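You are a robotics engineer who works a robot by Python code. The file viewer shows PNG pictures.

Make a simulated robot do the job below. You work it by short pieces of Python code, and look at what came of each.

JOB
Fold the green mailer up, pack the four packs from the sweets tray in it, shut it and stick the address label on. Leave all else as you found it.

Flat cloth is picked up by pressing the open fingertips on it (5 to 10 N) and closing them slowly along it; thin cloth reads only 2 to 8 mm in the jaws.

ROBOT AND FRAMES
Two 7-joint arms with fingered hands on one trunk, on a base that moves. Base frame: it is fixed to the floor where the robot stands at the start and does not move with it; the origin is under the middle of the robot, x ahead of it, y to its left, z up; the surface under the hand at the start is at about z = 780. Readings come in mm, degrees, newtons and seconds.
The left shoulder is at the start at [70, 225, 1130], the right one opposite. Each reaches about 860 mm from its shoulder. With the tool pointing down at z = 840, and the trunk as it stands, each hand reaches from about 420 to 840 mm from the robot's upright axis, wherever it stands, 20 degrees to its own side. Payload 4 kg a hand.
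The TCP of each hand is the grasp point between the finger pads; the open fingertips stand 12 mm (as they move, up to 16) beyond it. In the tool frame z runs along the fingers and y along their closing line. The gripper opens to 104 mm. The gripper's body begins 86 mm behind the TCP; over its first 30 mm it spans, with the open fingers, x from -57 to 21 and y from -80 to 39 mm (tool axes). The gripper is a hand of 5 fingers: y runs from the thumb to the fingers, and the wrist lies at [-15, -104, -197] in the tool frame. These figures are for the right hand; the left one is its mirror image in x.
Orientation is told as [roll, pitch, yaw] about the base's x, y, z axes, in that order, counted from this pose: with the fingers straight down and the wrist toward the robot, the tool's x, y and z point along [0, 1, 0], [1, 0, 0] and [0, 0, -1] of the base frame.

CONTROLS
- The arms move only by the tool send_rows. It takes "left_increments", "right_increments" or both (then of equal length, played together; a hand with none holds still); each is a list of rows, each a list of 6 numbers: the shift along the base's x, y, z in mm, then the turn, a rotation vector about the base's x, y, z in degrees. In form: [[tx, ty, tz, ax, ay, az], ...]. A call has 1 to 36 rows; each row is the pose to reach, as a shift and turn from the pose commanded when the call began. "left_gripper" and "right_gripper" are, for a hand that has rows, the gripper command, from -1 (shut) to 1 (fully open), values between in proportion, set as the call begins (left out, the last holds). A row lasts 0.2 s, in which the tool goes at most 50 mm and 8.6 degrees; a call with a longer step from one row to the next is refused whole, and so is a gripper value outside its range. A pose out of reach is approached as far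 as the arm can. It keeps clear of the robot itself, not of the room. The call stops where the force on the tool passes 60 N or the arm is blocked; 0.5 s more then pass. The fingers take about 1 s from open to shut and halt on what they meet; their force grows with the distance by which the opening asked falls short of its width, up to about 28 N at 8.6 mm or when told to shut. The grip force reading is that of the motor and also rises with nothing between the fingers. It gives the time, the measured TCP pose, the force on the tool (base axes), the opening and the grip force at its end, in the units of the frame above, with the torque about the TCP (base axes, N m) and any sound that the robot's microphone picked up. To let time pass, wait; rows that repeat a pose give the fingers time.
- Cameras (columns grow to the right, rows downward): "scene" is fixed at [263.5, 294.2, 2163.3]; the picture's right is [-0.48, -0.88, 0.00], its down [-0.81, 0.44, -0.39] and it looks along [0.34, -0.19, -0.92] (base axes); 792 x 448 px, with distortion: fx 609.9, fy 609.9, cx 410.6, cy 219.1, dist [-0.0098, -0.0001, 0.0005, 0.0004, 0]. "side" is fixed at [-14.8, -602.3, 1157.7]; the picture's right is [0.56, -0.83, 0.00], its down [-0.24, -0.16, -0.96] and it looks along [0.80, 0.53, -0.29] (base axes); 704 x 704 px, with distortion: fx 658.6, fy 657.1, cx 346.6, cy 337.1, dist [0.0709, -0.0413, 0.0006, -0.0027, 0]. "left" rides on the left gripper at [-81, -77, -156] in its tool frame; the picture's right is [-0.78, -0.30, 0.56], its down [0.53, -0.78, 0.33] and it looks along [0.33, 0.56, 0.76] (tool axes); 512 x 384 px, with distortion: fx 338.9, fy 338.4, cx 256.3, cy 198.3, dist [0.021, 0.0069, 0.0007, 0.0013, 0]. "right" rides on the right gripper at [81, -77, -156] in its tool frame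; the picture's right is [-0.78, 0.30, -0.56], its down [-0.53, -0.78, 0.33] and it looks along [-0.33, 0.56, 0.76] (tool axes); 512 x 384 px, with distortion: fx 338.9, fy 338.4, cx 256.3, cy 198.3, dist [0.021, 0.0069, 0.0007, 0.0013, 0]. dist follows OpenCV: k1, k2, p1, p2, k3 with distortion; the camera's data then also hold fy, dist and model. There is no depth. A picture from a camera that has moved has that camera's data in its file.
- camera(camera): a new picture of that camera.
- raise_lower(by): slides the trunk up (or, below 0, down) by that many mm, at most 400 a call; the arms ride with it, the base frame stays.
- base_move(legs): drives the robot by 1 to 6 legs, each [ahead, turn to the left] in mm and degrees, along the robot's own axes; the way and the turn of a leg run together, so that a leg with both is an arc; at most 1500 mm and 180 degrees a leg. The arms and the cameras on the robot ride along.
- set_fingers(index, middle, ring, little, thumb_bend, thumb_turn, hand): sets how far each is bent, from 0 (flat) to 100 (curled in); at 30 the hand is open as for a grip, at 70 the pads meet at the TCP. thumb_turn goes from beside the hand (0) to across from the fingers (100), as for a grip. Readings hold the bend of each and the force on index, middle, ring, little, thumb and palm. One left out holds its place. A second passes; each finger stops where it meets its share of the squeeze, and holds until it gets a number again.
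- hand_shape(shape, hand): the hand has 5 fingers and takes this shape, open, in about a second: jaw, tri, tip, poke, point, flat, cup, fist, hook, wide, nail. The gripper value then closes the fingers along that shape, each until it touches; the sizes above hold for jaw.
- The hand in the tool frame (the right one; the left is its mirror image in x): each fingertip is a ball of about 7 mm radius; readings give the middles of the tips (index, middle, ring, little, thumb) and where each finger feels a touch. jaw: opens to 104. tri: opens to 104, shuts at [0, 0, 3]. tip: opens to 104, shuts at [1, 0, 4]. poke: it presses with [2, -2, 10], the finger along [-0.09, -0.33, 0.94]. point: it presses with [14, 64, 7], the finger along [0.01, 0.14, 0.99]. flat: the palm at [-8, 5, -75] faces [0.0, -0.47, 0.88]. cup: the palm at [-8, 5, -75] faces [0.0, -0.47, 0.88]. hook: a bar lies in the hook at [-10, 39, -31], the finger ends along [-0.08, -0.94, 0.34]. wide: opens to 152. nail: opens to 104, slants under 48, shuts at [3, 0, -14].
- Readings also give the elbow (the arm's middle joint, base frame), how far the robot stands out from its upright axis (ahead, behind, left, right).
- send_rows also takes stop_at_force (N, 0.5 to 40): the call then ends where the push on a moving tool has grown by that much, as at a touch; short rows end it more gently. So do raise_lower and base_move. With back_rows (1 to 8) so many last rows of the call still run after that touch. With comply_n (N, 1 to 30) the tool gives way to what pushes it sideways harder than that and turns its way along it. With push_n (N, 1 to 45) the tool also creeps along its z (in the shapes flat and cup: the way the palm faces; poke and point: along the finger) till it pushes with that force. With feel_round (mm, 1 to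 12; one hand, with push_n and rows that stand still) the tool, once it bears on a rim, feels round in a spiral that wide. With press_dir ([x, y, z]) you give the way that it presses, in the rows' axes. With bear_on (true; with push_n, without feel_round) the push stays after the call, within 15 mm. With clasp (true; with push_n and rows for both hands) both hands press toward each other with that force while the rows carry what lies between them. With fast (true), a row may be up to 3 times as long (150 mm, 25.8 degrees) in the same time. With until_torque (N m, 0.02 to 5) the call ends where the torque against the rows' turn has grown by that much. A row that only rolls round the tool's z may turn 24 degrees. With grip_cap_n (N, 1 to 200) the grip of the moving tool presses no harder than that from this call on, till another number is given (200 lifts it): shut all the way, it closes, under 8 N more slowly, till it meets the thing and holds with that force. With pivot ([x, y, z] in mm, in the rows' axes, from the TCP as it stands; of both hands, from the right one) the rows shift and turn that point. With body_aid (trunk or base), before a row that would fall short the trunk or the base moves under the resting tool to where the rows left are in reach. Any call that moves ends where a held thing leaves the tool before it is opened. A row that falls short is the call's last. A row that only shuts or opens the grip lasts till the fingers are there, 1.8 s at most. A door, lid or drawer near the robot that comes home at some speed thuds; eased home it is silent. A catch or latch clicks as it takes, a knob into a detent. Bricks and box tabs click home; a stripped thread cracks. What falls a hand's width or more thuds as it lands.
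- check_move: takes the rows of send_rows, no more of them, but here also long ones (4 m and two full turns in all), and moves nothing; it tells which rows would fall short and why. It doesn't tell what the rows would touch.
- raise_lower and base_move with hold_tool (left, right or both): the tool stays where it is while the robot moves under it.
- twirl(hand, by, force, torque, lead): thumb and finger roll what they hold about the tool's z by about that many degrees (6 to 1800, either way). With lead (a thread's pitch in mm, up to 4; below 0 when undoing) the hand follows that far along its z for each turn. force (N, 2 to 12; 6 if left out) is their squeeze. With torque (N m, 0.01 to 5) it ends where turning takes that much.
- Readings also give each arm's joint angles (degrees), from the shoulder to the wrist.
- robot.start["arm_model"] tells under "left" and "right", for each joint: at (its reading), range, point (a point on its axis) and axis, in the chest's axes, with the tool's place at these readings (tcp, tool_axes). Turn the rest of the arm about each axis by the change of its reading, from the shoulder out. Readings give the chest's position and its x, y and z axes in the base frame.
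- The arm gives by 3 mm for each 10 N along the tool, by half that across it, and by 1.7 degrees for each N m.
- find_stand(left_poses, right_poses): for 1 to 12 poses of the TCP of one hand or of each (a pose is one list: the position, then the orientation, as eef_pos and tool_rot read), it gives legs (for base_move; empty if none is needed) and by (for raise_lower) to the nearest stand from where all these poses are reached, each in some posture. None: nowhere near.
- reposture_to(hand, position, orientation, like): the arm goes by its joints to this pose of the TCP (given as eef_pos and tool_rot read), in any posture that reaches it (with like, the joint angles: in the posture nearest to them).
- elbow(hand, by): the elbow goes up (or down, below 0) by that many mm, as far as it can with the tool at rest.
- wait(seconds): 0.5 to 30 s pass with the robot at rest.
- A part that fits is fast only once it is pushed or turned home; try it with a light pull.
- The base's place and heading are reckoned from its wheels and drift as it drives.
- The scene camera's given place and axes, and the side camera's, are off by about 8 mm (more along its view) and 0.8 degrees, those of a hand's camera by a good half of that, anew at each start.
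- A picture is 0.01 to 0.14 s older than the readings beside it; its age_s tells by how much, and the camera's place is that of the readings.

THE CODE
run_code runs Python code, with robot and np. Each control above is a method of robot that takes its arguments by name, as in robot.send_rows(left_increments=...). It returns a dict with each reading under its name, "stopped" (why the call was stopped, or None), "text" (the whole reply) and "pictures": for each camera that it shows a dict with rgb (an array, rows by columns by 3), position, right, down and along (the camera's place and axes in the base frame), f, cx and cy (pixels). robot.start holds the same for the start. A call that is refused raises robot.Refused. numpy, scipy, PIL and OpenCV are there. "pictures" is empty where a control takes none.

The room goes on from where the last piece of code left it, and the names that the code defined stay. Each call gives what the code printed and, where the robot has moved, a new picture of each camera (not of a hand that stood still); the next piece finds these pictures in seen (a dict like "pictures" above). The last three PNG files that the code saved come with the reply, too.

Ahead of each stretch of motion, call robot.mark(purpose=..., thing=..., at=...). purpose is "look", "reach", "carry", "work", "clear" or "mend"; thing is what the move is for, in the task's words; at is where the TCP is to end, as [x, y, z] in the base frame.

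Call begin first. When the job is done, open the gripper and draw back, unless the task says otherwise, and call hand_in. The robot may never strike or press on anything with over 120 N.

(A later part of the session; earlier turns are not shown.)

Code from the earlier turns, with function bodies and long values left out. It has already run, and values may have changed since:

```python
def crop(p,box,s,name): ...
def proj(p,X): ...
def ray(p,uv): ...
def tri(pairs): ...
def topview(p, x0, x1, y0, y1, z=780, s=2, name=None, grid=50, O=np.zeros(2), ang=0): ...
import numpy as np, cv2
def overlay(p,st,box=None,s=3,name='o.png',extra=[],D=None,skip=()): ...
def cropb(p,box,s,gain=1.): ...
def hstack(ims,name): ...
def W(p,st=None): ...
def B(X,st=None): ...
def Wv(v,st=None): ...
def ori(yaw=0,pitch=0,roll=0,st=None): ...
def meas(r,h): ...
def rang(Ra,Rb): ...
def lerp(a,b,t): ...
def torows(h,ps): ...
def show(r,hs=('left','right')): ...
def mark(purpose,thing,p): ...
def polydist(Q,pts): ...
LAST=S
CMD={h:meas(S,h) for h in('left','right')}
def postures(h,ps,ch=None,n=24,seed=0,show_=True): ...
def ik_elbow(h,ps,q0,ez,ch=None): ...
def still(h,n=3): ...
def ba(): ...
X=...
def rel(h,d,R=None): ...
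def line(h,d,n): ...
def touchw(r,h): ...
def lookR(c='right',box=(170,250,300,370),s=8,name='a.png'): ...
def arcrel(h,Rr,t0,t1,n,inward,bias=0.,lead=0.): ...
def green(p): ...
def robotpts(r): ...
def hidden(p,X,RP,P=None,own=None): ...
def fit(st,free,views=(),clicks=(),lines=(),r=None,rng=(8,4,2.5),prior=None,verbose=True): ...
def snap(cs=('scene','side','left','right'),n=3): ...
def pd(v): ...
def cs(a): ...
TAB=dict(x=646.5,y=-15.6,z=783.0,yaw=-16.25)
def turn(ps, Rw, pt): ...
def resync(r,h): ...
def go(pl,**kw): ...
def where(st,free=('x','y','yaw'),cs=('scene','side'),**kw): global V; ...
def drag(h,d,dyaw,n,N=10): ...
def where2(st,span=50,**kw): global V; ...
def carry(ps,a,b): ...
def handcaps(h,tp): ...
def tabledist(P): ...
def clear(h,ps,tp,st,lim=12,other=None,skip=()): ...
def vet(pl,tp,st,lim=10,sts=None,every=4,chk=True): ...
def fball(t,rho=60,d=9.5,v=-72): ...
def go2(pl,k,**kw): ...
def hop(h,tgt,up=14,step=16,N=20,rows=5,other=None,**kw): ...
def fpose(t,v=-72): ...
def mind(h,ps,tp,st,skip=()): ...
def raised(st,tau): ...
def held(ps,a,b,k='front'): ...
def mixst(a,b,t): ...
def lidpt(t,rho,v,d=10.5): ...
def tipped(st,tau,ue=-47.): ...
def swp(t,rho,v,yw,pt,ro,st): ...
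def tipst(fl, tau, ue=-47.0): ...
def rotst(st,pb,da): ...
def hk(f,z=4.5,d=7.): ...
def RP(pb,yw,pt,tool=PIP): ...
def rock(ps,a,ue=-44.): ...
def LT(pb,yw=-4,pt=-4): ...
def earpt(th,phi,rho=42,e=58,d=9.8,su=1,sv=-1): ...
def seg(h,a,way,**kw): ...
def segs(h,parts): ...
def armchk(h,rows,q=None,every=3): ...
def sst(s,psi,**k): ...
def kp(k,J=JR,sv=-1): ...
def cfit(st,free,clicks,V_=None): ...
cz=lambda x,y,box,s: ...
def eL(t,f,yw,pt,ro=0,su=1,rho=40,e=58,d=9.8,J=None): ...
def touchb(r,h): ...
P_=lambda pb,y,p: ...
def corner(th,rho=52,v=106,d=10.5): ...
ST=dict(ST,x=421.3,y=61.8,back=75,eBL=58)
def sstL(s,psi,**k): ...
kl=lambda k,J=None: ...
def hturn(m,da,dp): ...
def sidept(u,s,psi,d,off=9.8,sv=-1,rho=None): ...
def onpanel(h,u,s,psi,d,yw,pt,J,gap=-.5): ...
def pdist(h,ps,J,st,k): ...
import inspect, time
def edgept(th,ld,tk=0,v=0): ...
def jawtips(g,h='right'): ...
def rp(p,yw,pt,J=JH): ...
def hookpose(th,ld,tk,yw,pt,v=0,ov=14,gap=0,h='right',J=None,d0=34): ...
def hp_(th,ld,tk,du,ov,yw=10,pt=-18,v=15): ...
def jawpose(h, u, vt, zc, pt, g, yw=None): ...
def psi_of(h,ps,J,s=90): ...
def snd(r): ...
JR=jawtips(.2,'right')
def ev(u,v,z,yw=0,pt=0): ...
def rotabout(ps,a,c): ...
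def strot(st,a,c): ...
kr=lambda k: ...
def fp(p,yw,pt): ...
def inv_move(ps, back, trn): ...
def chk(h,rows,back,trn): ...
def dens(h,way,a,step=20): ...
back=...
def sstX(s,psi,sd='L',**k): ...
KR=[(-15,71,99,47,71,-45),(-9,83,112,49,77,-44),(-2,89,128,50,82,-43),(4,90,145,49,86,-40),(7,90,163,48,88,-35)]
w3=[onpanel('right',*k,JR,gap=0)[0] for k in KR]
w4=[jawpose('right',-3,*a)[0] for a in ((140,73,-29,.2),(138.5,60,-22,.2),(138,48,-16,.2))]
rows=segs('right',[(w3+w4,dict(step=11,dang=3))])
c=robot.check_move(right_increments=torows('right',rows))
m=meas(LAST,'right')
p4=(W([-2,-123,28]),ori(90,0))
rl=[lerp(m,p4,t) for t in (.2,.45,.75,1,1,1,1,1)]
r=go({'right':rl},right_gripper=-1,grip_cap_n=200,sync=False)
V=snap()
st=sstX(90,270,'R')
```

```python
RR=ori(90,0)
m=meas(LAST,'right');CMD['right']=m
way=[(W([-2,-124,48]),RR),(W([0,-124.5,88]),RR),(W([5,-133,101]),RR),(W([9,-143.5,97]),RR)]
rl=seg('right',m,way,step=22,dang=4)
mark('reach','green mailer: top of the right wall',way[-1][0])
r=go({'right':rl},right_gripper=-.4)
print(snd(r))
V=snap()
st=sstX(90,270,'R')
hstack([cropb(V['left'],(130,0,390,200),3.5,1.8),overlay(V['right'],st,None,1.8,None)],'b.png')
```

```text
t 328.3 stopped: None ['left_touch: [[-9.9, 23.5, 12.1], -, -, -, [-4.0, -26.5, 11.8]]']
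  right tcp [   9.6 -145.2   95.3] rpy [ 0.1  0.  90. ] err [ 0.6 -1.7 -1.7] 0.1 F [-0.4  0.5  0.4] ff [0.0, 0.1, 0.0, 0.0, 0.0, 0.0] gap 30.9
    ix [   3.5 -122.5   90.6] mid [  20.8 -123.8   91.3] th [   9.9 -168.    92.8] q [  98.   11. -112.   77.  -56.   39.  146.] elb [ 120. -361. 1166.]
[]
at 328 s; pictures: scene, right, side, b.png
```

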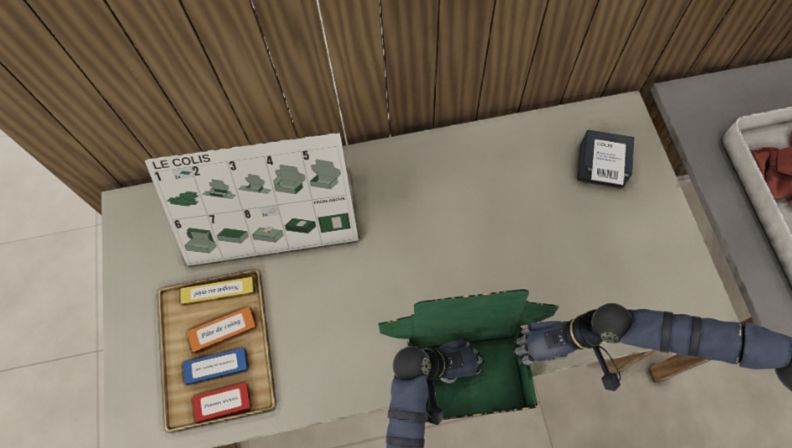

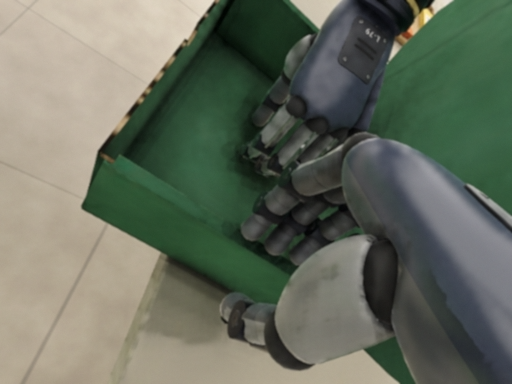

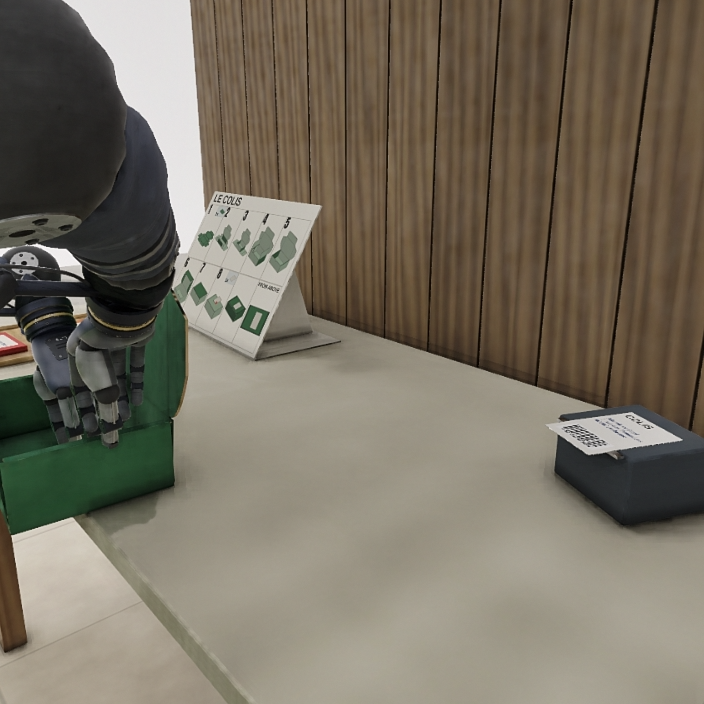

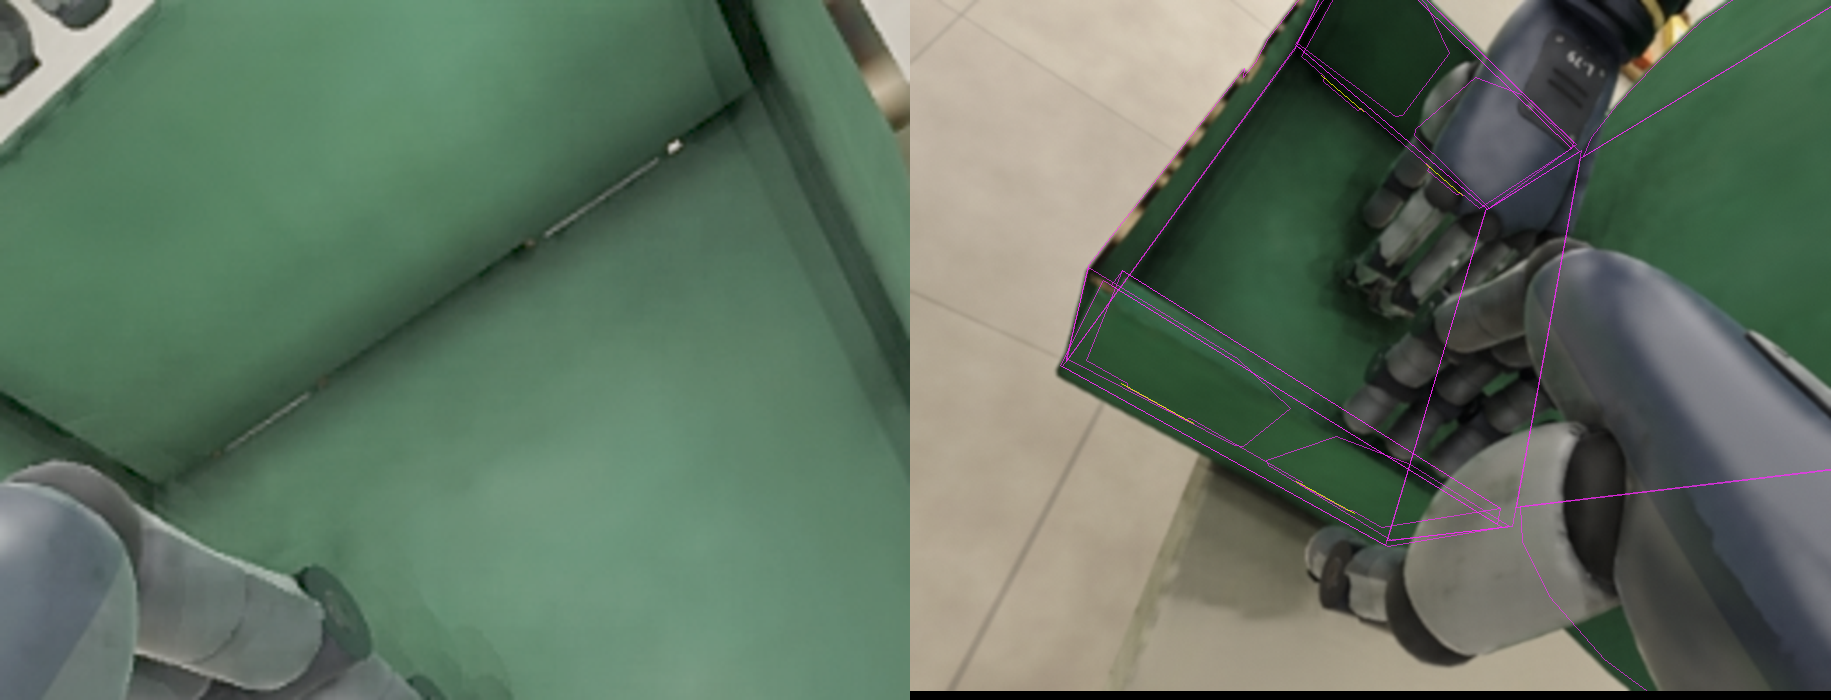

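```python
resync(LAST,'right')
mark('work','green mailer: press right wall down, tabs into slots',CMD['right'][0]-[0,0,7])
r=go({'right':[CMD['right']]*7},push_n=25)
print(snd(r));show(r,('left',))
V=snap()
hstack([cropb(V['left'],(130,0,390,200),3.5,1.8),cropb(V['right'],(0,0,512,384),1.8,1.3)],'b.png')
```

```text
t 330.2 stopped: None ['left_touch: [[-10.0, 23.3, 12.3], -, -, -, [-4.1, -27.0, 12.2]]', 'right_touch: [[10.5, 20.6, 10.6], [-8.8, 20.2, 11.0], -, -, -]', 'heard: click, click']
  right tcp [   8.7 -143.1   87.4] rpy [-0.1 -1.6 89.9] err [-0.1 -0.3  7.5] 0.8 F [-0.6 -1.4 24.9] ff [16.7, 7.9, 0.1, 0.0, 0.0, 0.0] gap 31.1
    ix [   2.8 -122.2   85.3] mid [  20.  -121.6   84. ] th [   9.  -165.8   84.3] q [  96.   11. -112.   76.  -56.   37.  145.] elb [ 121. -360. 1156.]
['heard: click, click']
t 330.2 stopped: None ['left_touch: [[-10.0, 23.3, 12.3], -, -, -, [-4.1, -27.0, 12.2]]', 'right_touch: [[10.5, 20.6, 10.6], [-8.8, 20.2, 11.0], -, -, -]', 'heard: click, click']
  left tcp [ 9.1 18.9 11.6] rpy [  0.9  -0.2 -80.3] err [0.5 1.4 7.5] 0.5 F [ 4.4  0.9 21.2] ff [12.7, 0.0, 0.0, 0.0, 8.7, 0.1] gap 29.5
    ix [ 6.8 -4.5  7.1] mid [24.2 -1.6  7.9] th [ 5.3 42.   8.8] q [ 48.  42. -42.  74.  91. -82. -70.] elb [185. 353. 971.]
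at 330 s; pictures: scene, right, left, side, b.png
```

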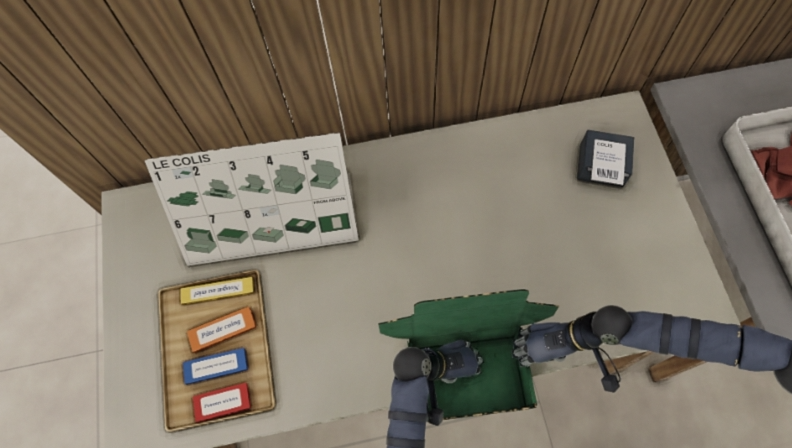

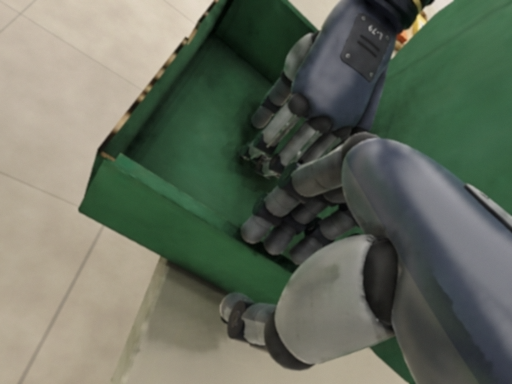

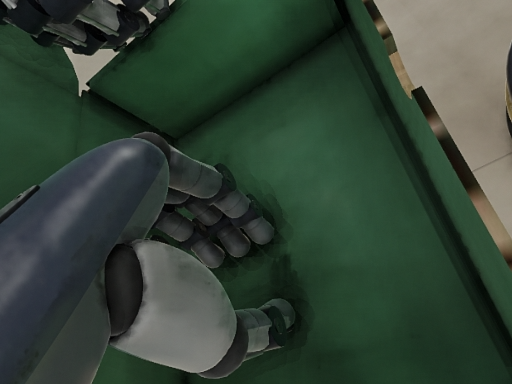

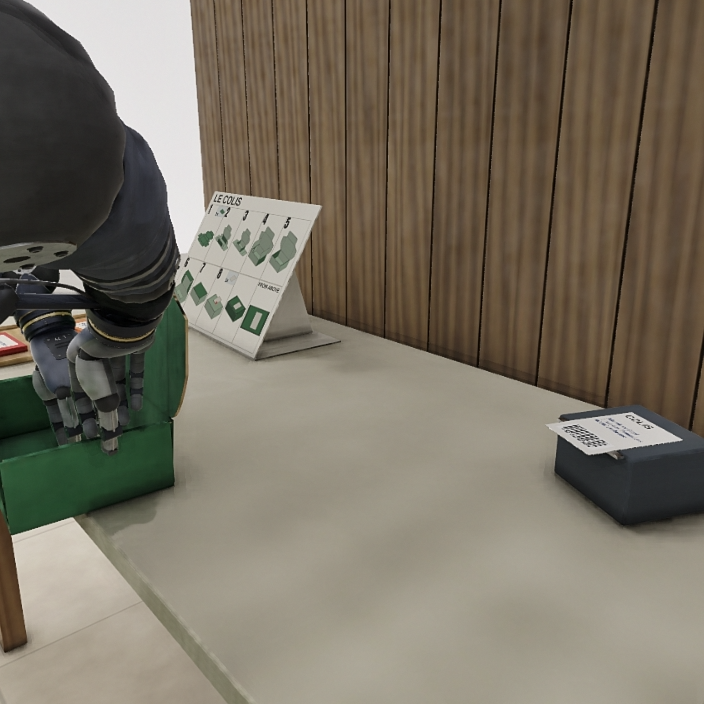

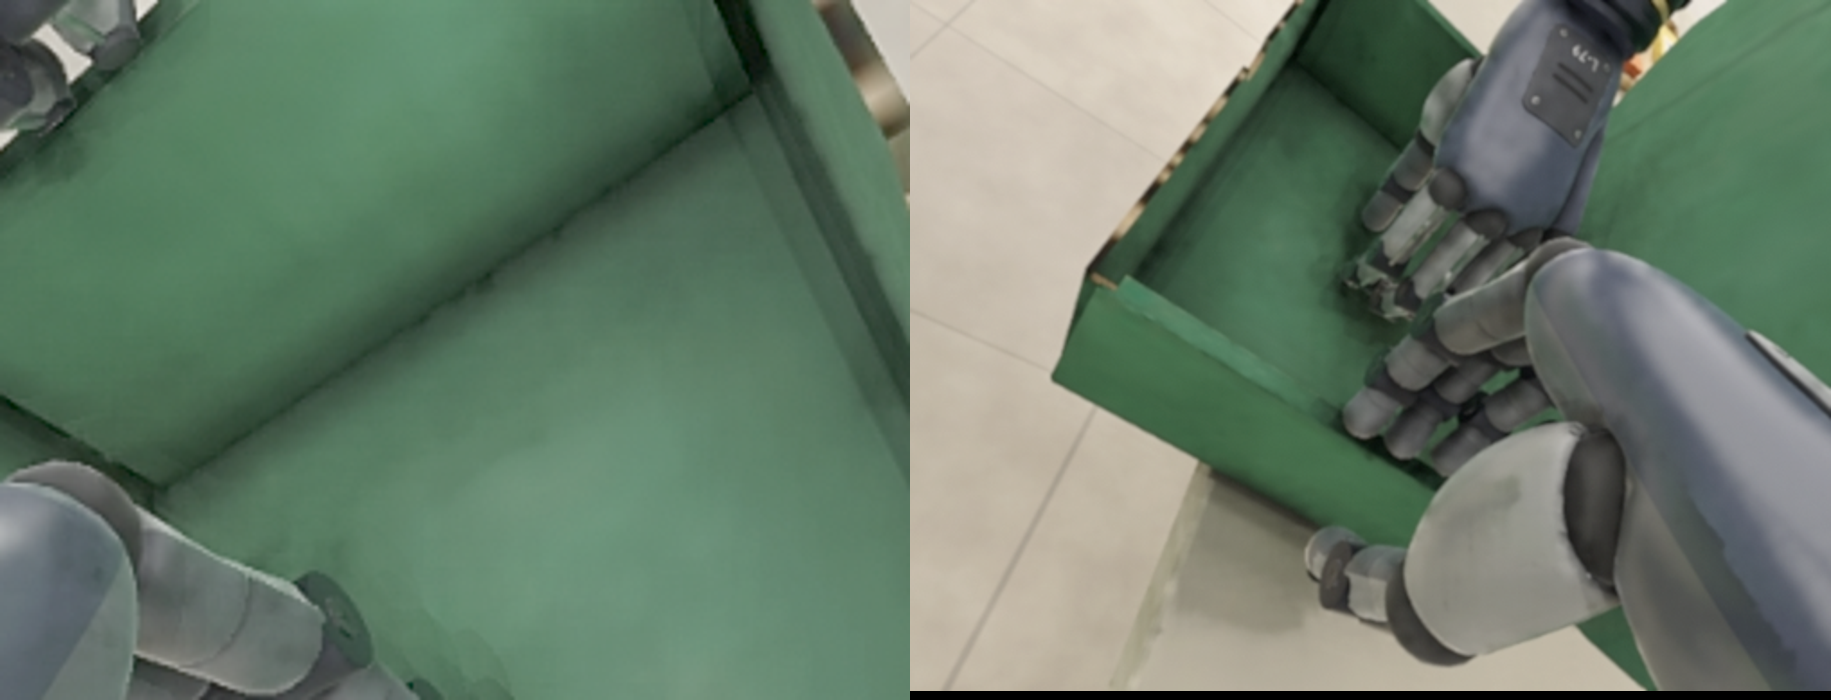

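```python
ST.update(sR=90,tR=90,iR=90,eFR=90,eBR=90,sL=90)
V=snap(('scene','side'),n=8)
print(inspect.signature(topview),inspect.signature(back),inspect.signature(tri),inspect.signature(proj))
crop(V['scene'],(150,260,290,440),7,'a.png')
hstack([cropb(V['scene'],(565,120,645,200),10),cropb(V['side'],(535,390,704,540),6)],'b.png')
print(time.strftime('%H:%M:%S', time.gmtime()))
```

```text
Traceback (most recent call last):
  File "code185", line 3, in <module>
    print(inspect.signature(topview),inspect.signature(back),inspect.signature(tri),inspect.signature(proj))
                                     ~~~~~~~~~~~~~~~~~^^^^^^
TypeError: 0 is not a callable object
at 330 s; pictures: none, as the robot has not moved
```

```python
def back(p,uv,z):
    d=np.array(ray(p,uv),float);o_=np.array(p['position'],float);return o_+d*(z-o_[2])/d[2]
X=back(V['scene'],(220,290),800);print(X,proj(V['scene'],X[None]),B(X,TAB))
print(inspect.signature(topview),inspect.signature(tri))
crop(V['scene'],(150,260,290,440),7,'a.png')
hstack([cropb(V['scene'],(565,120,645,200),10),cropb(V['side'],(535,390,704,540),6)],'b.png')
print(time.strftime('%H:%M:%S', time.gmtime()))
```

```text
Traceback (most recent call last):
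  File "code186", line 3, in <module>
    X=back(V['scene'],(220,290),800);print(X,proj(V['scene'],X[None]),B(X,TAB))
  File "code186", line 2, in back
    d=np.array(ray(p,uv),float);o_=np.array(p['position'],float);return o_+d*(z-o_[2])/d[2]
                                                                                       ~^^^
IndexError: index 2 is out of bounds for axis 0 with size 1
at 330 s; pictures: none, as the robot has not moved
```

```python
def back(p,uv,z):
    d=np.atleast_2d(np.array(ray(p,uv),float));o_=np.array(p['position'],float);X=o_+d*((z-o_[2])/d[:,2])[:,None]
    return X[0] if np.ndim(uv)==1 else X
X=back(V['scene'],(220,290),800);print(X,proj(V['scene'],X[None]),B(X,TAB))
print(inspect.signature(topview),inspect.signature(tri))
crop(V['scene'],(150,260,290,440),7,'a.png')
hstack([cropb(V['scene'],(565,120,645,200),10),cropb(V['side'],(535,390,704,540),6)],'b.png')
```

```text
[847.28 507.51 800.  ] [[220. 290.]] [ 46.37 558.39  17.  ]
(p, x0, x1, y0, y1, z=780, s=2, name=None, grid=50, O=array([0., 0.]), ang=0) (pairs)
at 330 s; pictures: a.png, b.png
```

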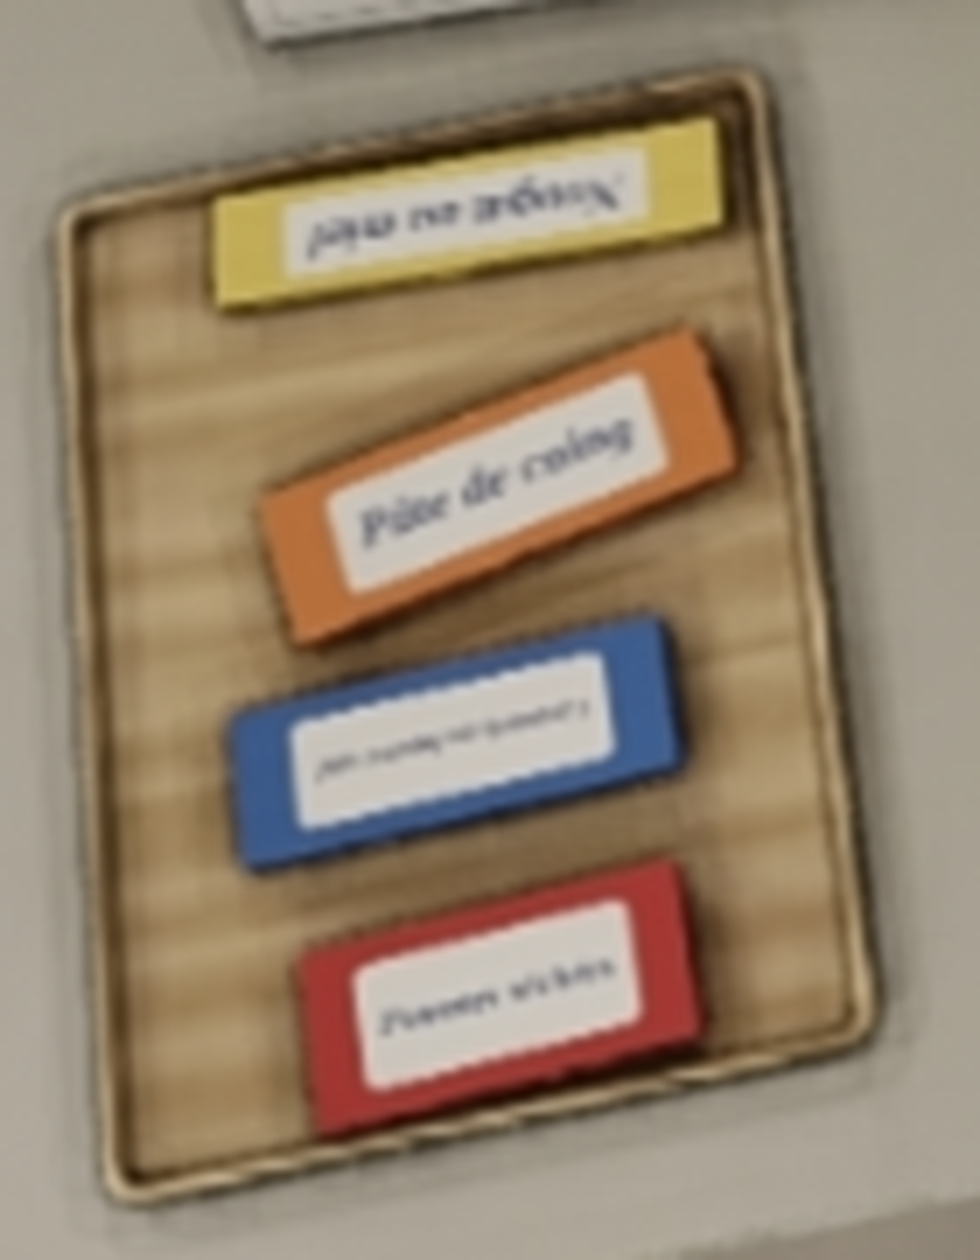

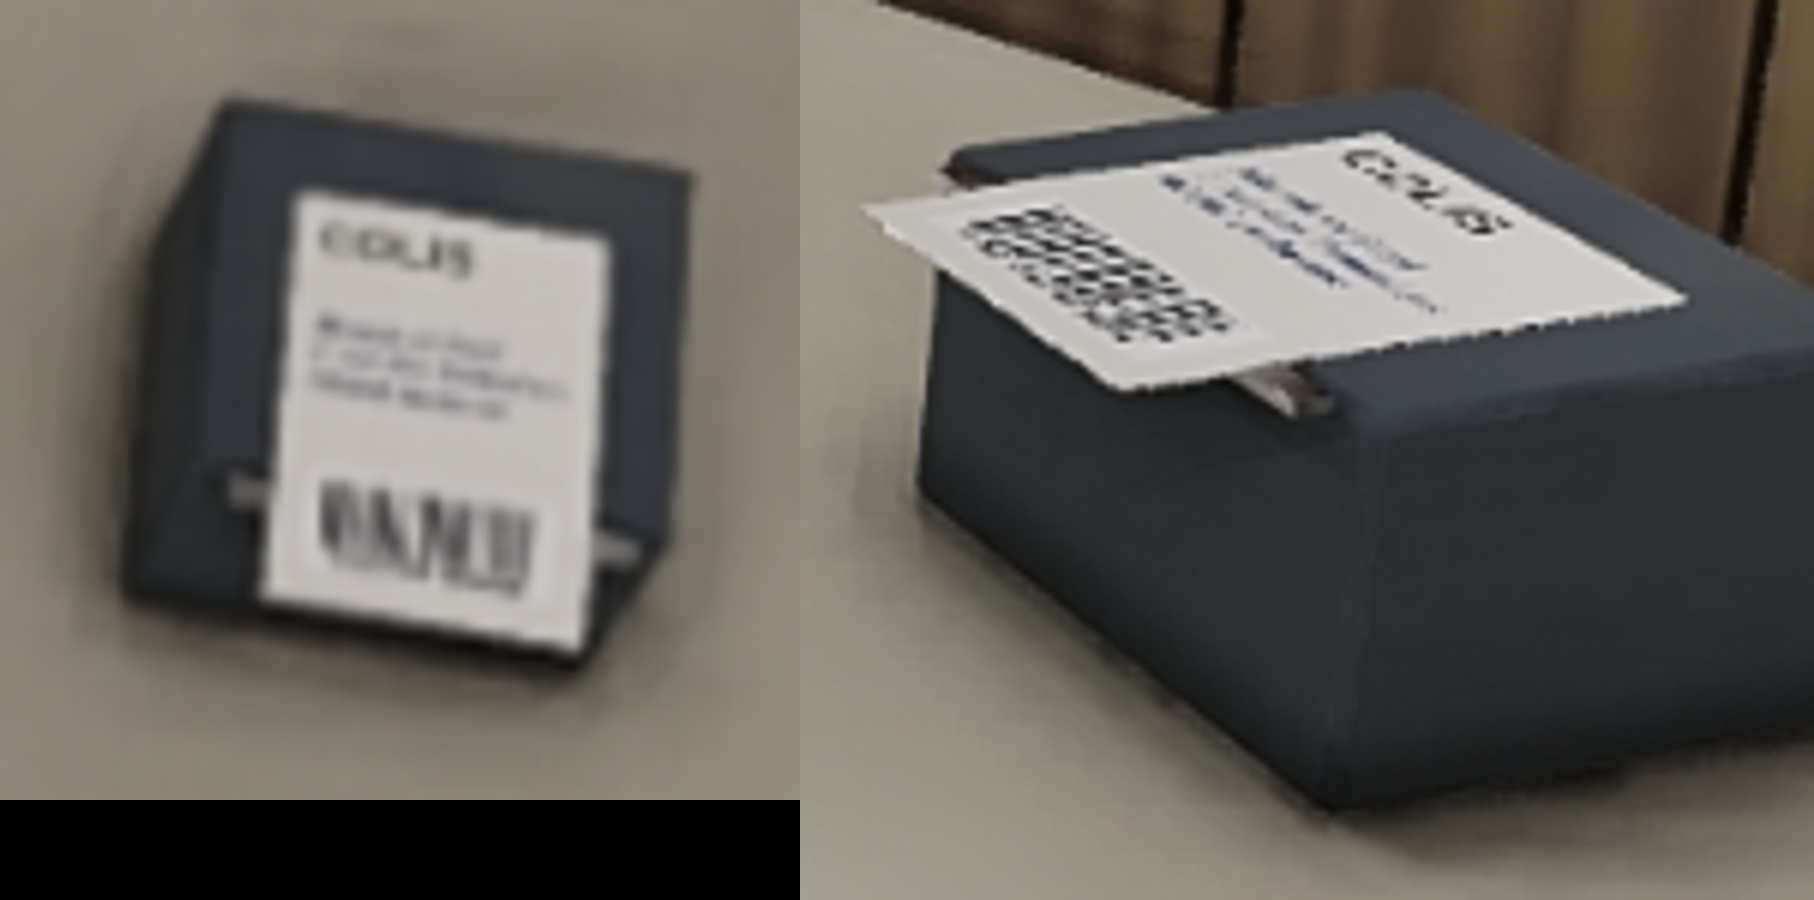

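```python
def px(x,y,o,s,dx=0): return np.array([o[0]+(x-dx)/s-.5,o[1]+y/s-.5])
sc=lambda x,y:px(x,y,(565,120),10); sd_=lambda x,y:px(x,y,(535,390),6,800)
LABP={'BL':((297,191),(1378,130)),'BR':((611,240),(1692,298)),'FR':((585,655),(1115,391)),'FL':((263,597),(860,207))}
LAB={}
for k,(a_,b_) in LABP.items():
    t=tri([(V['scene'],sc(*a_)),(V['side'],sd_(*b_))]);X=t[0] if isinstance(t,tuple) else t;LAB[k]=X;print(k,B(X,TAB).round(1),t[1] if isinstance(t,tuple) else '')
print([np.linalg.norm(LAB[a_]-LAB[b_]).round(1) for a_,b_ in (('BL','BR'),('FL','FR'),('BL','FL'),('BR','FR'))])
for k,(a_,b_) in {'topBL':((226,98),(1430,90)),'topFR':((672,545),(1372,425)),'botFR':((582,668),(1330,808)),'botFL':((125,598),(918,490))}.items():
    t=tri([(V['scene'],sc(*a_)),(V['side'],sd_(*b_))]);X=t[0] if isinstance(t,tuple) else t;print(k,B(X,TAB).round(1),t[1] if isinstance(t,tuple) else '')
tp_=lambda x,y:px(x,y,(150,260),7)
PK={'yellow':[(214,198),(716,117),(724,220),(217,305)],'orange':[(259,496),(694,325),(742,462),(300,647)],'blue':[(227,714),(666,614),(686,766),(243,871)],'red':[(299,953),(678,859),(703,1032),(316,1140)],'tray':[(60,205),(760,62),(878,1040),(108,1202)]}
for k,c4 in PK.items():
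    X=np.array([B(back(V['scene'],tp_(*p),812),TAB) for p in c4])[:,:2]
    d=(X[0]-X[1]+X[3]-X[2])/2;w=(X[0]-X[3]+X[1]-X[2])/2
    print(k,X.mean(0).round(1),'L',np.linalg.norm(d).round(1),'W',np.linalg.norm(w).round(1),'yaw',np.degrees(np.arctan2(-d[0],d[1])).round(1),X.round().tolist())
```

```text
BL [ 232.8 -408.1   74.5] [array([-0.2,  0.3]), array([ 0.7, -0.3])]
BR [ 203.  -479.9   75. ] [array([-0.2,  0.3]), array([ 0.9, -0.4])]
FR [  94.9 -435.9   73.7] [array([-0.1,  0.1]), array([ 0.2, -0.1])]
FL [ 126.5 -365.2   73. ] [array([ 0.1, -0.1]), array([-0.2,  0.1])]
[np.float64(77.8), np.float64(77.4), np.float64(114.5), np.float64(116.8)]
topBL [ 264.7 -401.2   71.7] [array([ 0., -0.]), array([-0.1,  0. ])]
topFR [ 119.6 -467.1   72.3] [array([-0.1,  0.2]), array([ 0.6, -0.3])]
botFR [ 121.4 -467.7    1.2] [array([-0.2,  0.3]), array([ 0.9, -0.4])]
botFL [ 164.6 -360.1    0.8] [array([-0.1,  0.2]), array([ 0.5, -0.2])]
yellow [ 45.  563.3] L 168.2 W 37.1 yaw -1.7 [[66.0, 647.0], [61.0, 479.0], [24.0, 480.0], [29.0, 648.0]]
orange [-49.6 559.9] L 148.2 W 51.7 yaw 11.8 [[-39.0, 638.0], [-10.0, 493.0], [-59.0, 482.0], [-91.0, 627.0]]
blue [-130.6  580. ] L 140.5 W 50.0 yaw 1.8 [[-108.0, 651.0], [-104.0, 511.0], [-153.0, 509.0], [-158.0, 649.0]]
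red [-211.9  572.5] L 119.6 W 55.6 yaw 3.3 [[-187.0, 633.0], [-182.0, 514.0], [-235.0, 511.0], [-244.0, 631.0]]
tray [-86.6 578.4] L 236.1 W 324.8 yaw 0.5 [[74.0, 698.0], [77.0, 462.0], [-249.0, 458.0], [-250.0, 695.0]]
at 330 s; pictures: none, as the robot has not moved
```

```python
V=snap(n=3)
ST.update(back=88,front=85,lid=-1)
o=fit(dict(ST),('x','y','yaw','back'),[V['scene'],V['side']],rng=(6,4,2.5));o2=fit(dict(ST),('x','y','yaw'),[V['left'],V['right']],rng=(6,4,2.5))
print('box in TAB',B([ST['x'],ST['y'],783],TAB).round(1),'robot',B([*LAST['robot x, y, heading'][:2],783],TAB).round(1),LAST['robot x, y, heading'][2]-TAB['yaw'])
def TP(u,v,z,yw=0,pt=0,rl=0): return (W([u,v,z],TAB),ori(yw,pt,rl,TAB))
JL4=jawtips(-.4,'left')
dy=TAB['yaw']-ST['yaw']
for uu in np.arange(10,70,.5):
    pc=(W([uu,-9,26]),ori(dy,-12));x,n=pdist('left',pc,JL4,ST,'back')
    if x<0: break
print(uu,n,clear('left',pc,JL4,ST,lim=15))
du=-105-B([ST['x'],ST['y'],783],TAB)[0]
pe=(pc[0]+Wv([du,0,0],TAB),pc[1]);print(du)
l0=CMD['left']
rowsL1=seg('left',l0,[(l0[0]+[0,0,20],l0[1]),(W([12,8,34]),ori(-48,-3)),(W([uu-16,-7,29]),ori(-8,-10)),(pc[0]+Wv([-4,0,0]),pc[1])],step=30,dang=8)
rowsL2=seg('left',rowsL1[-1],[pe],step=24)
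print(len(rowsL1),len(rowsL2),[clear('left',p,JL4,ST,lim=8) for p in rowsL1])
armchk('left',rowsL1+rowsL2,None,5)
r0=CMD['right']
TRV=TP(-807+540,-212-235,1160-783,8,-42)
rowsR=seg('right',r0,[(r0[0]+[0,0,28],r0[1]),(W([0,-190,150]),ori(72,-12)),(W([-5,-330,280]),ori(40,-28)),TRV],n=len(rowsL1)+len(rowsL2))
print([clear('right',p,jawtips(-.4),ST,lim=15) for p in rowsR[:8]],max(np.linalg.norm(a_[0]-b_[0]) for a_,b_ in zip(rowsR,rowsR[1:])))
armchk('right',rowsR,None,2)
```

```text
fit n 190 med 0.76 {'x': (403.2, 0.3), 'y': (86.6, 0.3), 'yaw': (-21.1, 0.1), 'back': (87.9, 0.1)}
fit n 74 med 0.72 {'x': (403.4, 0.1), 'y': (85.1, 0.1), 'yaw': (-21.2, 0.1)}
box in TAB [-262.1   29.     0. ] robot [-807.2 -211.7    0. ] 0.75
37.0 midP ['th-base:10', 'midP-back:-0', 'midP-lid:4', 'th-table:13']
157.09083576291
13 8 [[], [], [], [], [], [], [], [], [], [], [], ['midP-back:7'], ['midP-back:4', 'midP-lid:7']]
l 0 [ 48.  42. -42.  74.  91. -83. -69.] e 0.0 0.0 elb [184. 353. 973.] cam 993 lim 32
l 5 [ 38.  49. -37.  94.  76. -63. -26.] e 0.0 0.0 elb [145. 395. 962.] cam 1029 lim 50
l 10 [ 25.  41. -30. 110.  28. -64.  29.] e 0.0 0.0 elb [110. 375. 908.] cam 1016 lim 34
l 15 [ 32.  32. -32.  97.  18. -66.  33.] e 0.0 0.0 elb [141. 318. 898.] cam 969 lim 47
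l 20 [ 48.  21. -35.  67.  21. -56.  24.] e 0.0 0.0 elb [197. 246. 934.] cam 903 lim 44
[['ring-eBR:13', 'mid-sR:7', 'mid-tR:4', 'mid-iR:7'], [], [], [], [], [], [], []] 31.33402132378036
r 0 [  97.   11. -112.   77.  -56.   38.  146.] e 0.0 0.0 elb [ 116. -358. 1165.] cam 277 lim 26
r 2 [ 101.   13. -113.   81.  -57.   34.  152.] e 0.0 0.0 elb [ 107. -371. 1185.] cam 263 lim 20
r 4 [ 108.   18. -120.   92.  -59.   22.  162.] e 0.0 0.0 elb [  87. -394. 1217.] cam 239 lim 10
r 6 [ 122.   18. -136.  103.  -46.    4.  163.] e 0.0 0.0 elb [  57. -390. 1284.] cam 257 lim 9
r 8 [ 134.   19. -146.  114.  -29.  -10.  156.] e 0.0 0.0 elb [  15. -387. 1339.] cam 283 lim 1
r 10 [ 142.   29. -147.  124.    1.  -16.  129.] e 0.0 0.0 elb [ -40. -427. 1350.] cam 262 lim 0
r 12 [ 145.   43. -143.  130.   26.  -24.  103.] e 0.0 0.0 elb [ -94. -478. 1326.] cam 223 lim 4
r 14 [ 147.   54. -138.  133.   35.  -34.   90.] e 0.0 0.0 elb [-136. -512. 1292.] cam 202 lim 9
r 16 [ 150.   61. -137.  134.   37.  -41.   86.] e 0.0 0.0 elb [-166. -527. 1271.] cam 203 lim 10
r 18 [ 152.   65. -137.  134.   37.  -45.   85.] e 0.0 0.0 elb [-185. -535. 1255.] cam 207 lim 10
r 20 [ 153.   68. -137.  133.   36.  -48.   84.] e 0.0 0.0 elb [-195. -539. 1245.] cam 210 lim 10
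at 330 s; pictures: none, as the robot has not moved
```

```python
ST.update(x=403.3,y=85.8,yaw=-21.2)
for T_ in (TP(-807+540,-212-235,1160-783,8,-42),TP(-807+560,-212-250,1165-783,15,-50)):
    print('---');P_=postures('right',T_)
mid=(W([-20,-300,190]),ori(55,-22))
print(B(mid[0],TAB));print('---');P_=postures('right',mid)
rowsR=seg('right',r0,[(r0[0]+[0,0,28],r0[1]),(W([0,-190,140]),ori(78,-10)),mid],n=13)
print(robot.check_move(right_increments=torows('right',rowsR))['text'][:80]);q=armchk('right',rowsR,None,3)
```

```text
---
   11 [ 47.  26.  -0. 133.  28. -95.  17.] [  -2. -428.  940.]
   11 [ 47.  34.  -5. 133.  32. -91.  25.] [ -29. -464.  958.]
   11 [ 47.  37.  -7. 133.  33. -89.  27.] [ -38. -476.  966.]
   11 [ 47.  37.  -7. 133.  33. -89.  27.] [ -38. -476.  966.]
   11 [ 48.  40.  -8. 133.  34. -88.  29.] [ -45. -484.  973.]
   11 [ 48.  41.  -9. 133.  35. -87.  31.] [ -49. -488.  976.]
   11 [ 49.  45. -11. 133.  36. -85.  34.] [ -61. -501.  988.]
   11 [ 51.  50. -16. 133.  37. -81.  39.] [ -79. -518. 1009.]
   11 [ 51.  51. -17. 133.  38. -80.  39.] [ -82. -520. 1012.]
   11 [ 53.  54. -20. 133.  38. -78.  42.] [ -92. -529. 1026.]
   11 [ 54.  55. -21. 133.  38. -78.  43.] [ -95. -530. 1029.]
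   11 [ 55.  57. -22. 133.  39. -77.  44.] [-100. -534. 1036.]
   11 [ 60.  62. -31. 133.  40. -72.  50.] [-119. -546. 1064.]
   11 [  63.   64.  -34.  133. -140.   71. -129.] [-124. -549. 1073.]
   11 [ 68.  67. -40. 133.  40. -68.  55.] [-134. -553. 1090.]
   11 [ 68.  67. -41. 133.  40. -68.  55.] [-134. -553. 1091.]
   11 [ 69.  67. -41. 133.  40. -68.  55.] [-135. -554. 1093.]
   11 [ 73.  69. -47. 133.  40. -66.  57.] [-141. -556. 1105.]
   11 [ 77.  70. -52. 133.  41. -65.  59.] [-146. -557. 1114.]
   11 [ 78.  70. -52. 133.  41. -65.  59.] [-147. -557. 1115.]
   11 [-14. 120.  27. 133.  32. -42.  96.] [-204. -516. 1292.]
   11 [-12. 123.  23. 133.  30. -41. 100.] [-206. -507. 1306.]
   11 [-11. 124.  22. 133.  29. -40. 102.] [-207. -504. 1311.]
   11 [ -8. 128.  17. 133.  25. -38. 109.] [-208. -488. 1334.]
---
   15 [ 39.  32.   5. 129.  39. -75.  13.] [ -49. -451.  926.]
   15 [ 39.  35.   3. 129.  40. -73.  15.] [ -59. -462.  932.]
   15 [ 39.  37.   2. 129.  40. -72.  17.] [ -66. -470.  937.]
   15 [ 39.  43.  -1. 129.  41. -68.  22.] [ -86. -491.  954.]
   15 [ 39.  47.  -3. 129.  41. -65.  25.] [ -98. -502.  965.]
   15 [ 39.  47.  -4. 129.  41. -65.  26.] [ -99. -503.  966.]
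   15 [ 39.  49.  -5. 129.  41. -64.  27.] [-104. -508.  972.]
   15 [ 39.  51.  -6. 129.  41. -62.  29.] [-111. -514.  980.]
   15 [ 40.  54.  -8. 129.  41. -60.  32.] [-121. -523.  992.]
   15 [ 40.  54.  -8. 129.  41. -60.  32.] [-121. -523.  992.]
   15 [ 42.  60. -13. 129.  41. -56.  37.] [-138. -536. 1016.]
   15 [ 43.  62. -15. 129.  41. -55.  39.] [-143. -539. 1024.]
   15 [ 46.  66. -21. 129.  40. -51.  44.] [-157. -548. 1047.]
   15 [  47.   67.  -22.  129. -140.   51. -135.] [-158. -549. 1050.]
   15 [ 52.  71. -29. 129.  39. -48.  50.] [-169. -554. 1071.]
   15 [ 54.  72. -31. 129.  38. -47.  51.] [-172. -555. 1077.]
   15 [ 57.  73. -36. 129.  38. -46.  53.] [-176. -557. 1086.]
   15 [ 58.  74. -37. 129.  37. -46.  53.] [-177. -557. 1088.]
   15 [ 59.  74. -38. 129.  37. -46.  54.] [-177. -557. 1090.]
   15 [ 67.  76. -47. 129.  36. -44.  57.] [-184. -559. 1105.]
   15 [ 69.  77. -49. 129.  36. -43.  58.] [-185. -559. 1109.]
   15 [ 71.  77. -52. 129.  35. -43.  59.] [-186. -559. 1112.]
   15 [-23. 108.  32. 129.  18. -32.  92.] [-213. -544. 1224.]
   15 [-15. 113.  21. 129.  11. -31. 104.] [-216. -533. 1256.]
[-307.67 -267.86  190.  ]
---
   10 [  29.   -1.   -5.  124. -141.  100.  162.] [ -14. -271.  850.]
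   20 [ 32.  17. -16. 124.  48. -87.  -4.] [ -32. -364.  870.]
   20 [ 32.  18. -17. 124.  49. -86.  -3.] [ -33. -371.  873.]
   20 [ 34.  22. -20. 124.  51. -82.  -1.] [ -37. -393.  883.]
   20 [ 37.  30. -26. 124.  54. -75.   5.] [ -44. -430.  909.]
   20 [ 38.  31. -28. 124.  54. -74.   6.] [ -45. -437.  914.]
   20 [ 39.  32. -29. 124.  55. -73.   7.] [ -46. -442.  918.]
   20 [ 39.  33. -29. 124.  55. -73.   7.] [ -46. -443.  920.]
   20 [ 42.  36. -33. 124.  56. -69.  10.] [ -49. -461.  937.]
   20 [ 44.  39. -37. 124.  57. -66.  12.] [ -51. -473.  952.]
   20 [ 44.  39. -37. 124.  57. -66.  12.] [ -51. -473.  952.]
   20 [ 47.  42. -41. 124.  58. -62.  14.] [ -53. -486.  969.]
   20 [ 53.  46. -49. 124.  59. -57.  18.] [ -55. -502.  996.]
   20 [ 55.  47. -51. 124.  59. -56.  19.] [ -55. -505. 1003.]
   12 [  56.   48.  -52.  124. -121.   55. -160.] [ -55. -508. 1010.]
   20 [ 59.  49. -56. 124.  59. -53.  21.] [ -56. -513. 1021.]
   20 [ 75.  54. -75. 124.  59. -43.  29.] [ -57. -529. 1079.]
   20 [ 84.  55. -85. 124.  58. -38.  34.] [ -57. -532. 1108.]
   20 [ 116.   50. -123.  124.   44.  -21.   61.] [ -49. -516. 1218.]
   20 [ 118.   48. -126.  124.   41.  -19.   66.] [ -48. -512. 1229.]
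   20 [ 119.   48. -127.  124.   40.  -19.   67.] [ -48. -512. 1230.]
   19 [ 120.   48. -128.  124.   39.  -19.   69.] [ -47. -510. 1234.]
   16 [ 122.   46. -131.  124.   34.  -17.   74.] [ -46. -505. 1244.]
   11 [-54. 136.  44. 124.  24. -15.  86.] [ -44. -496. 1263.]
every row is in reach
right fingertips at the last pose, as now bent (base frame
r 0 [  97.   11. -112.   77.  -57.   38.  146.] e 0.0 0.0 elb [ 116. -358. 1164.] cam 277 lim 26
r 3 [ 102.   17. -114.   86.  -58.   31.  154.] e 0.0 0.0 elb [  97. -388. 1190.] cam 244 lim 18
r 6 [ 116.   24. -129.  102.  -55.   11.  163.] e 0.0 0.0 elb [  53. -421. 1253.] cam 216 lim 9
r 9 [ 131.   26. -146.  116.  -37.   -8.  155.] e 0.0 0.0 elb [   8. -423. 1314.] cam 239 lim 1
r 12 [ 133.   37. -146.  124.   -8.  -14.  124.] e 0.0 0.0 elb [ -36. -467. 1302.] cam 199 lim 1
at 330 s; pictures: scene, side
```

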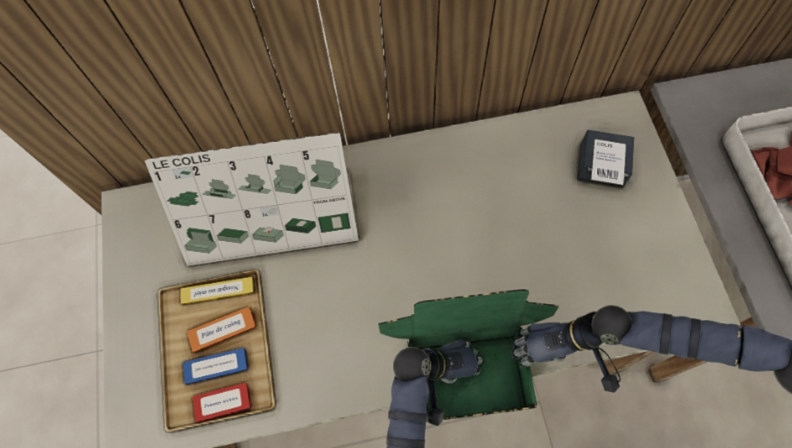

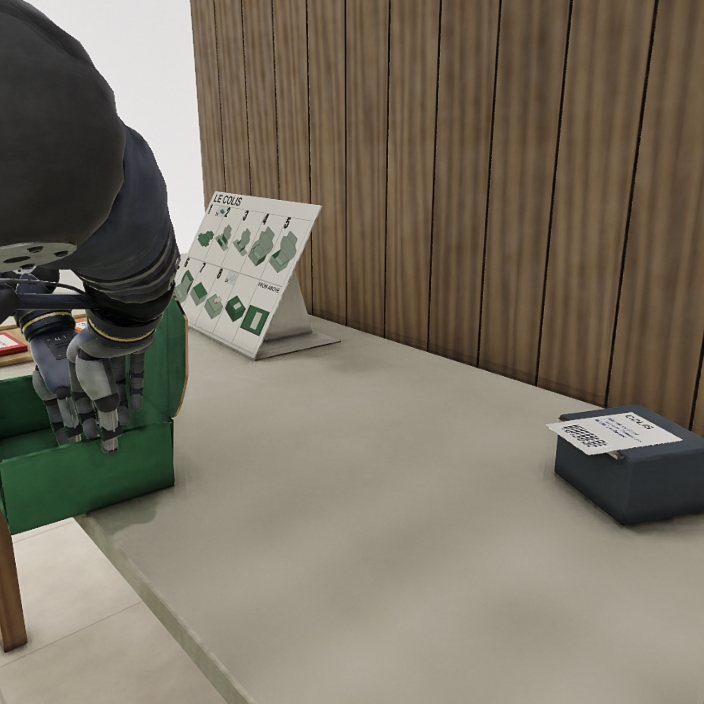

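```python
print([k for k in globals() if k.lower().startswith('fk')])
dy=TAB['yaw']-ST['yaw']
pc=(W([37,-9,26]),ori(dy,-12));pe=(pc[0]+Wv([157,0,0],TAB),pc[1])
l0=CMD['left'];r0=CMD['right']
rowsL1=seg('left',l0,[(l0[0]+[0,0,20],l0[1]),(W([12,8,34]),ori(-48,-3)),(W([21,-7,29]),ori(-8,-10)),(pc[0]+Wv([-4,0,0]),pc[1])],step=30,dang=8)
rowsL2=seg('left',rowsL1[-1],[pe],step=22)
rowsL=[l0]+rowsL1+rowsL2
rr=seg('right',r0,[(r0[0]+[0,0,30],r0[1]),(W([0,-200,150]),ori(86,-8))],n=7)
rowsR=rr+[rr[-1]]*(len(rowsL)-len(rr))
print(len(rowsL),robot.check_move(left_increments=torows('left',rowsL),right_increments=torows('right',rowsR))['text'][:60])
mark('carry','green mailer: slide it back onto the table',pe[0])
r=go({'left':rowsL,'right':rowsR})
V=snap()
c=W([-105,29,0],TAB);st=dict(ST,x=c[0],y=c[1],yaw=TAB['yaw'])
o=fit(st,('x','y','yaw','back'),[V['scene'],V['side']],rng=(16,8,4,2.5))
o=o if isinstance(o,dict) else o[0]
print(B([o['x'],o['y'],783],TAB).round(1),o['yaw']-TAB['yaw'])
hstack([overlay(V['scene'],o,(330,200,600,448),3.5,None),overlay(V['side'],o,(0,180,400,560),2.3,None)],'a.png')
```

```text
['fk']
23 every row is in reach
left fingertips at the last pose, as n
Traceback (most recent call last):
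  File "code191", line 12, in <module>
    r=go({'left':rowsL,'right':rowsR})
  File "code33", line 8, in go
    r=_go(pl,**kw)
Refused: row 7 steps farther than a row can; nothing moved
at 330 s; pictures: scene, side
```

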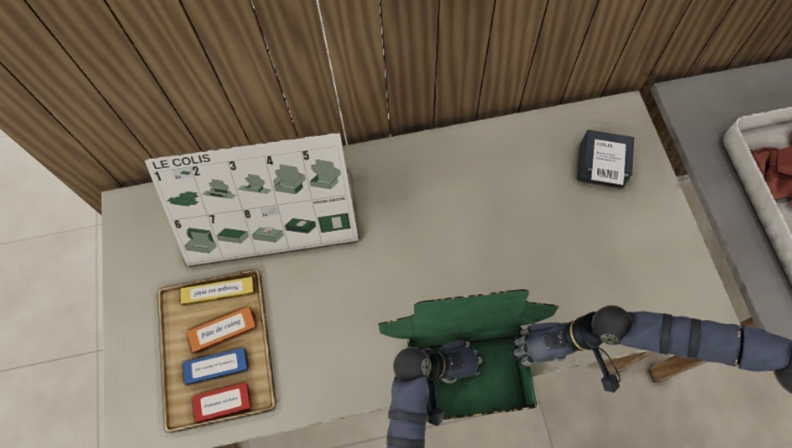

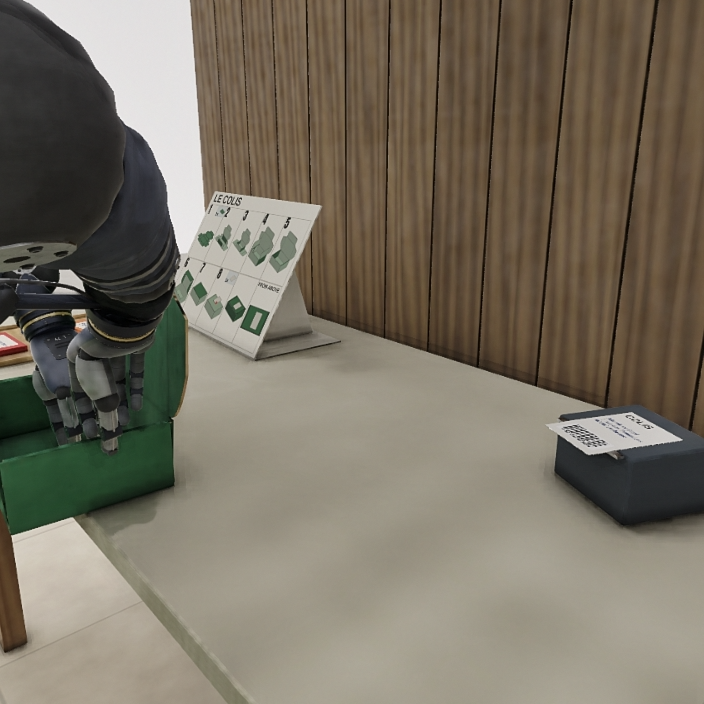

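```python
rowsL1=seg('left',l0,[(l0[0]+[0,0,20],l0[1]),(W([12,8,34]),ori(-48,-3)),(W([21,-7,29]),ori(-8,-10)),(pc[0]+Wv([-4,0,0]),pc[1])],step=30,dang=6.8)
rowsL=[l0]+rowsL1+rowsL2
rowsR=rr+[rr[-1]]*(len(rowsL)-len(rr))
def maxstep(h,rows):
    a_=[CMD[h]]+rows;return round(max(np.linalg.norm(p[0]-q_[0]) for p,q_ in zip(a_,a_[1:])),1),round(max(rang(p[1],q_[1]) for p,q_ in zip(a_,a_[1:])),1)
print(len(rowsL),maxstep('left',rowsL),maxstep('right',rowsR))
mark('carry','green mailer: slide it back onto the table',pe[0])
r=go({'left':rowsL,'right':rowsR})
V=snap()
c=W([-105,29,0],TAB);st=dict(ST,x=c[0],y=c[1],yaw=TAB['yaw'])
o=fit(st,('x','y','yaw','back'),[V['scene'],V['side']],rng=(16,8,4,2.5))
o=o if isinstance(o,dict) else o[0]
print(B([o['x'],o['y'],783],TAB).round(1),o['yaw']-TAB['yaw'])
hstack([overlay(V['scene'],o,(330,200,600,448),3.5,None),overlay(V['side'],o,(0,180,400,560),2.3,None)],'a.png')
```

```text
26 (np.float64(22.3), np.float64(7.1)) (np.float64(18.3), np.float64(2.2))
t 336.7 stopped: None []
  left tcp [191.3   6.4  19.5] rpy [ -0.4 -12.1   5. ] err [-2.1  1.9 -6.5] 0.4 F [-0.1  0.4 -0.3] ff [0.0, 0.0, 0.1, 0.0, 0.1, 0.0] gap 29.8
    ix [215.    2.9  20.6] mid [213.3  19.8  20.3] th [169.    4.6  11.9] q [ 47.  23. -36.  69.  22. -54.  26.] elb [200. 255. 937.]
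  right tcp [   0.5 -203.1  141.5] rpy [ 0.4 -6.7 86.3] err [ 0.5 -3.1 -8.5] 1.4 F [-0.4  0.2 -0.7] ff [0.0, 0.0, 0.0, 0.0, 0.0, 0.1] gap 32.0
    ix [  -3.7 -178.7  140.4] mid [  12.5 -180.3  140.9] th [  -0.5 -226.4  136.1] q [ 102.   26. -111.   92.  -56.   34.  148.] elb [  75. -433. 1192.]
  resynced left
  resynced right
fit n 202 med 0.72 {'x': (558.9, 0.5), 'y': (52.5, 0.4), 'yaw': (-37.2, 0.1), 'back': (88.1, 0.1)}
[-103.1   40.9    0. ] -20.95922665229854
at 337 s; pictures: scene, right, left, side, a.png
```

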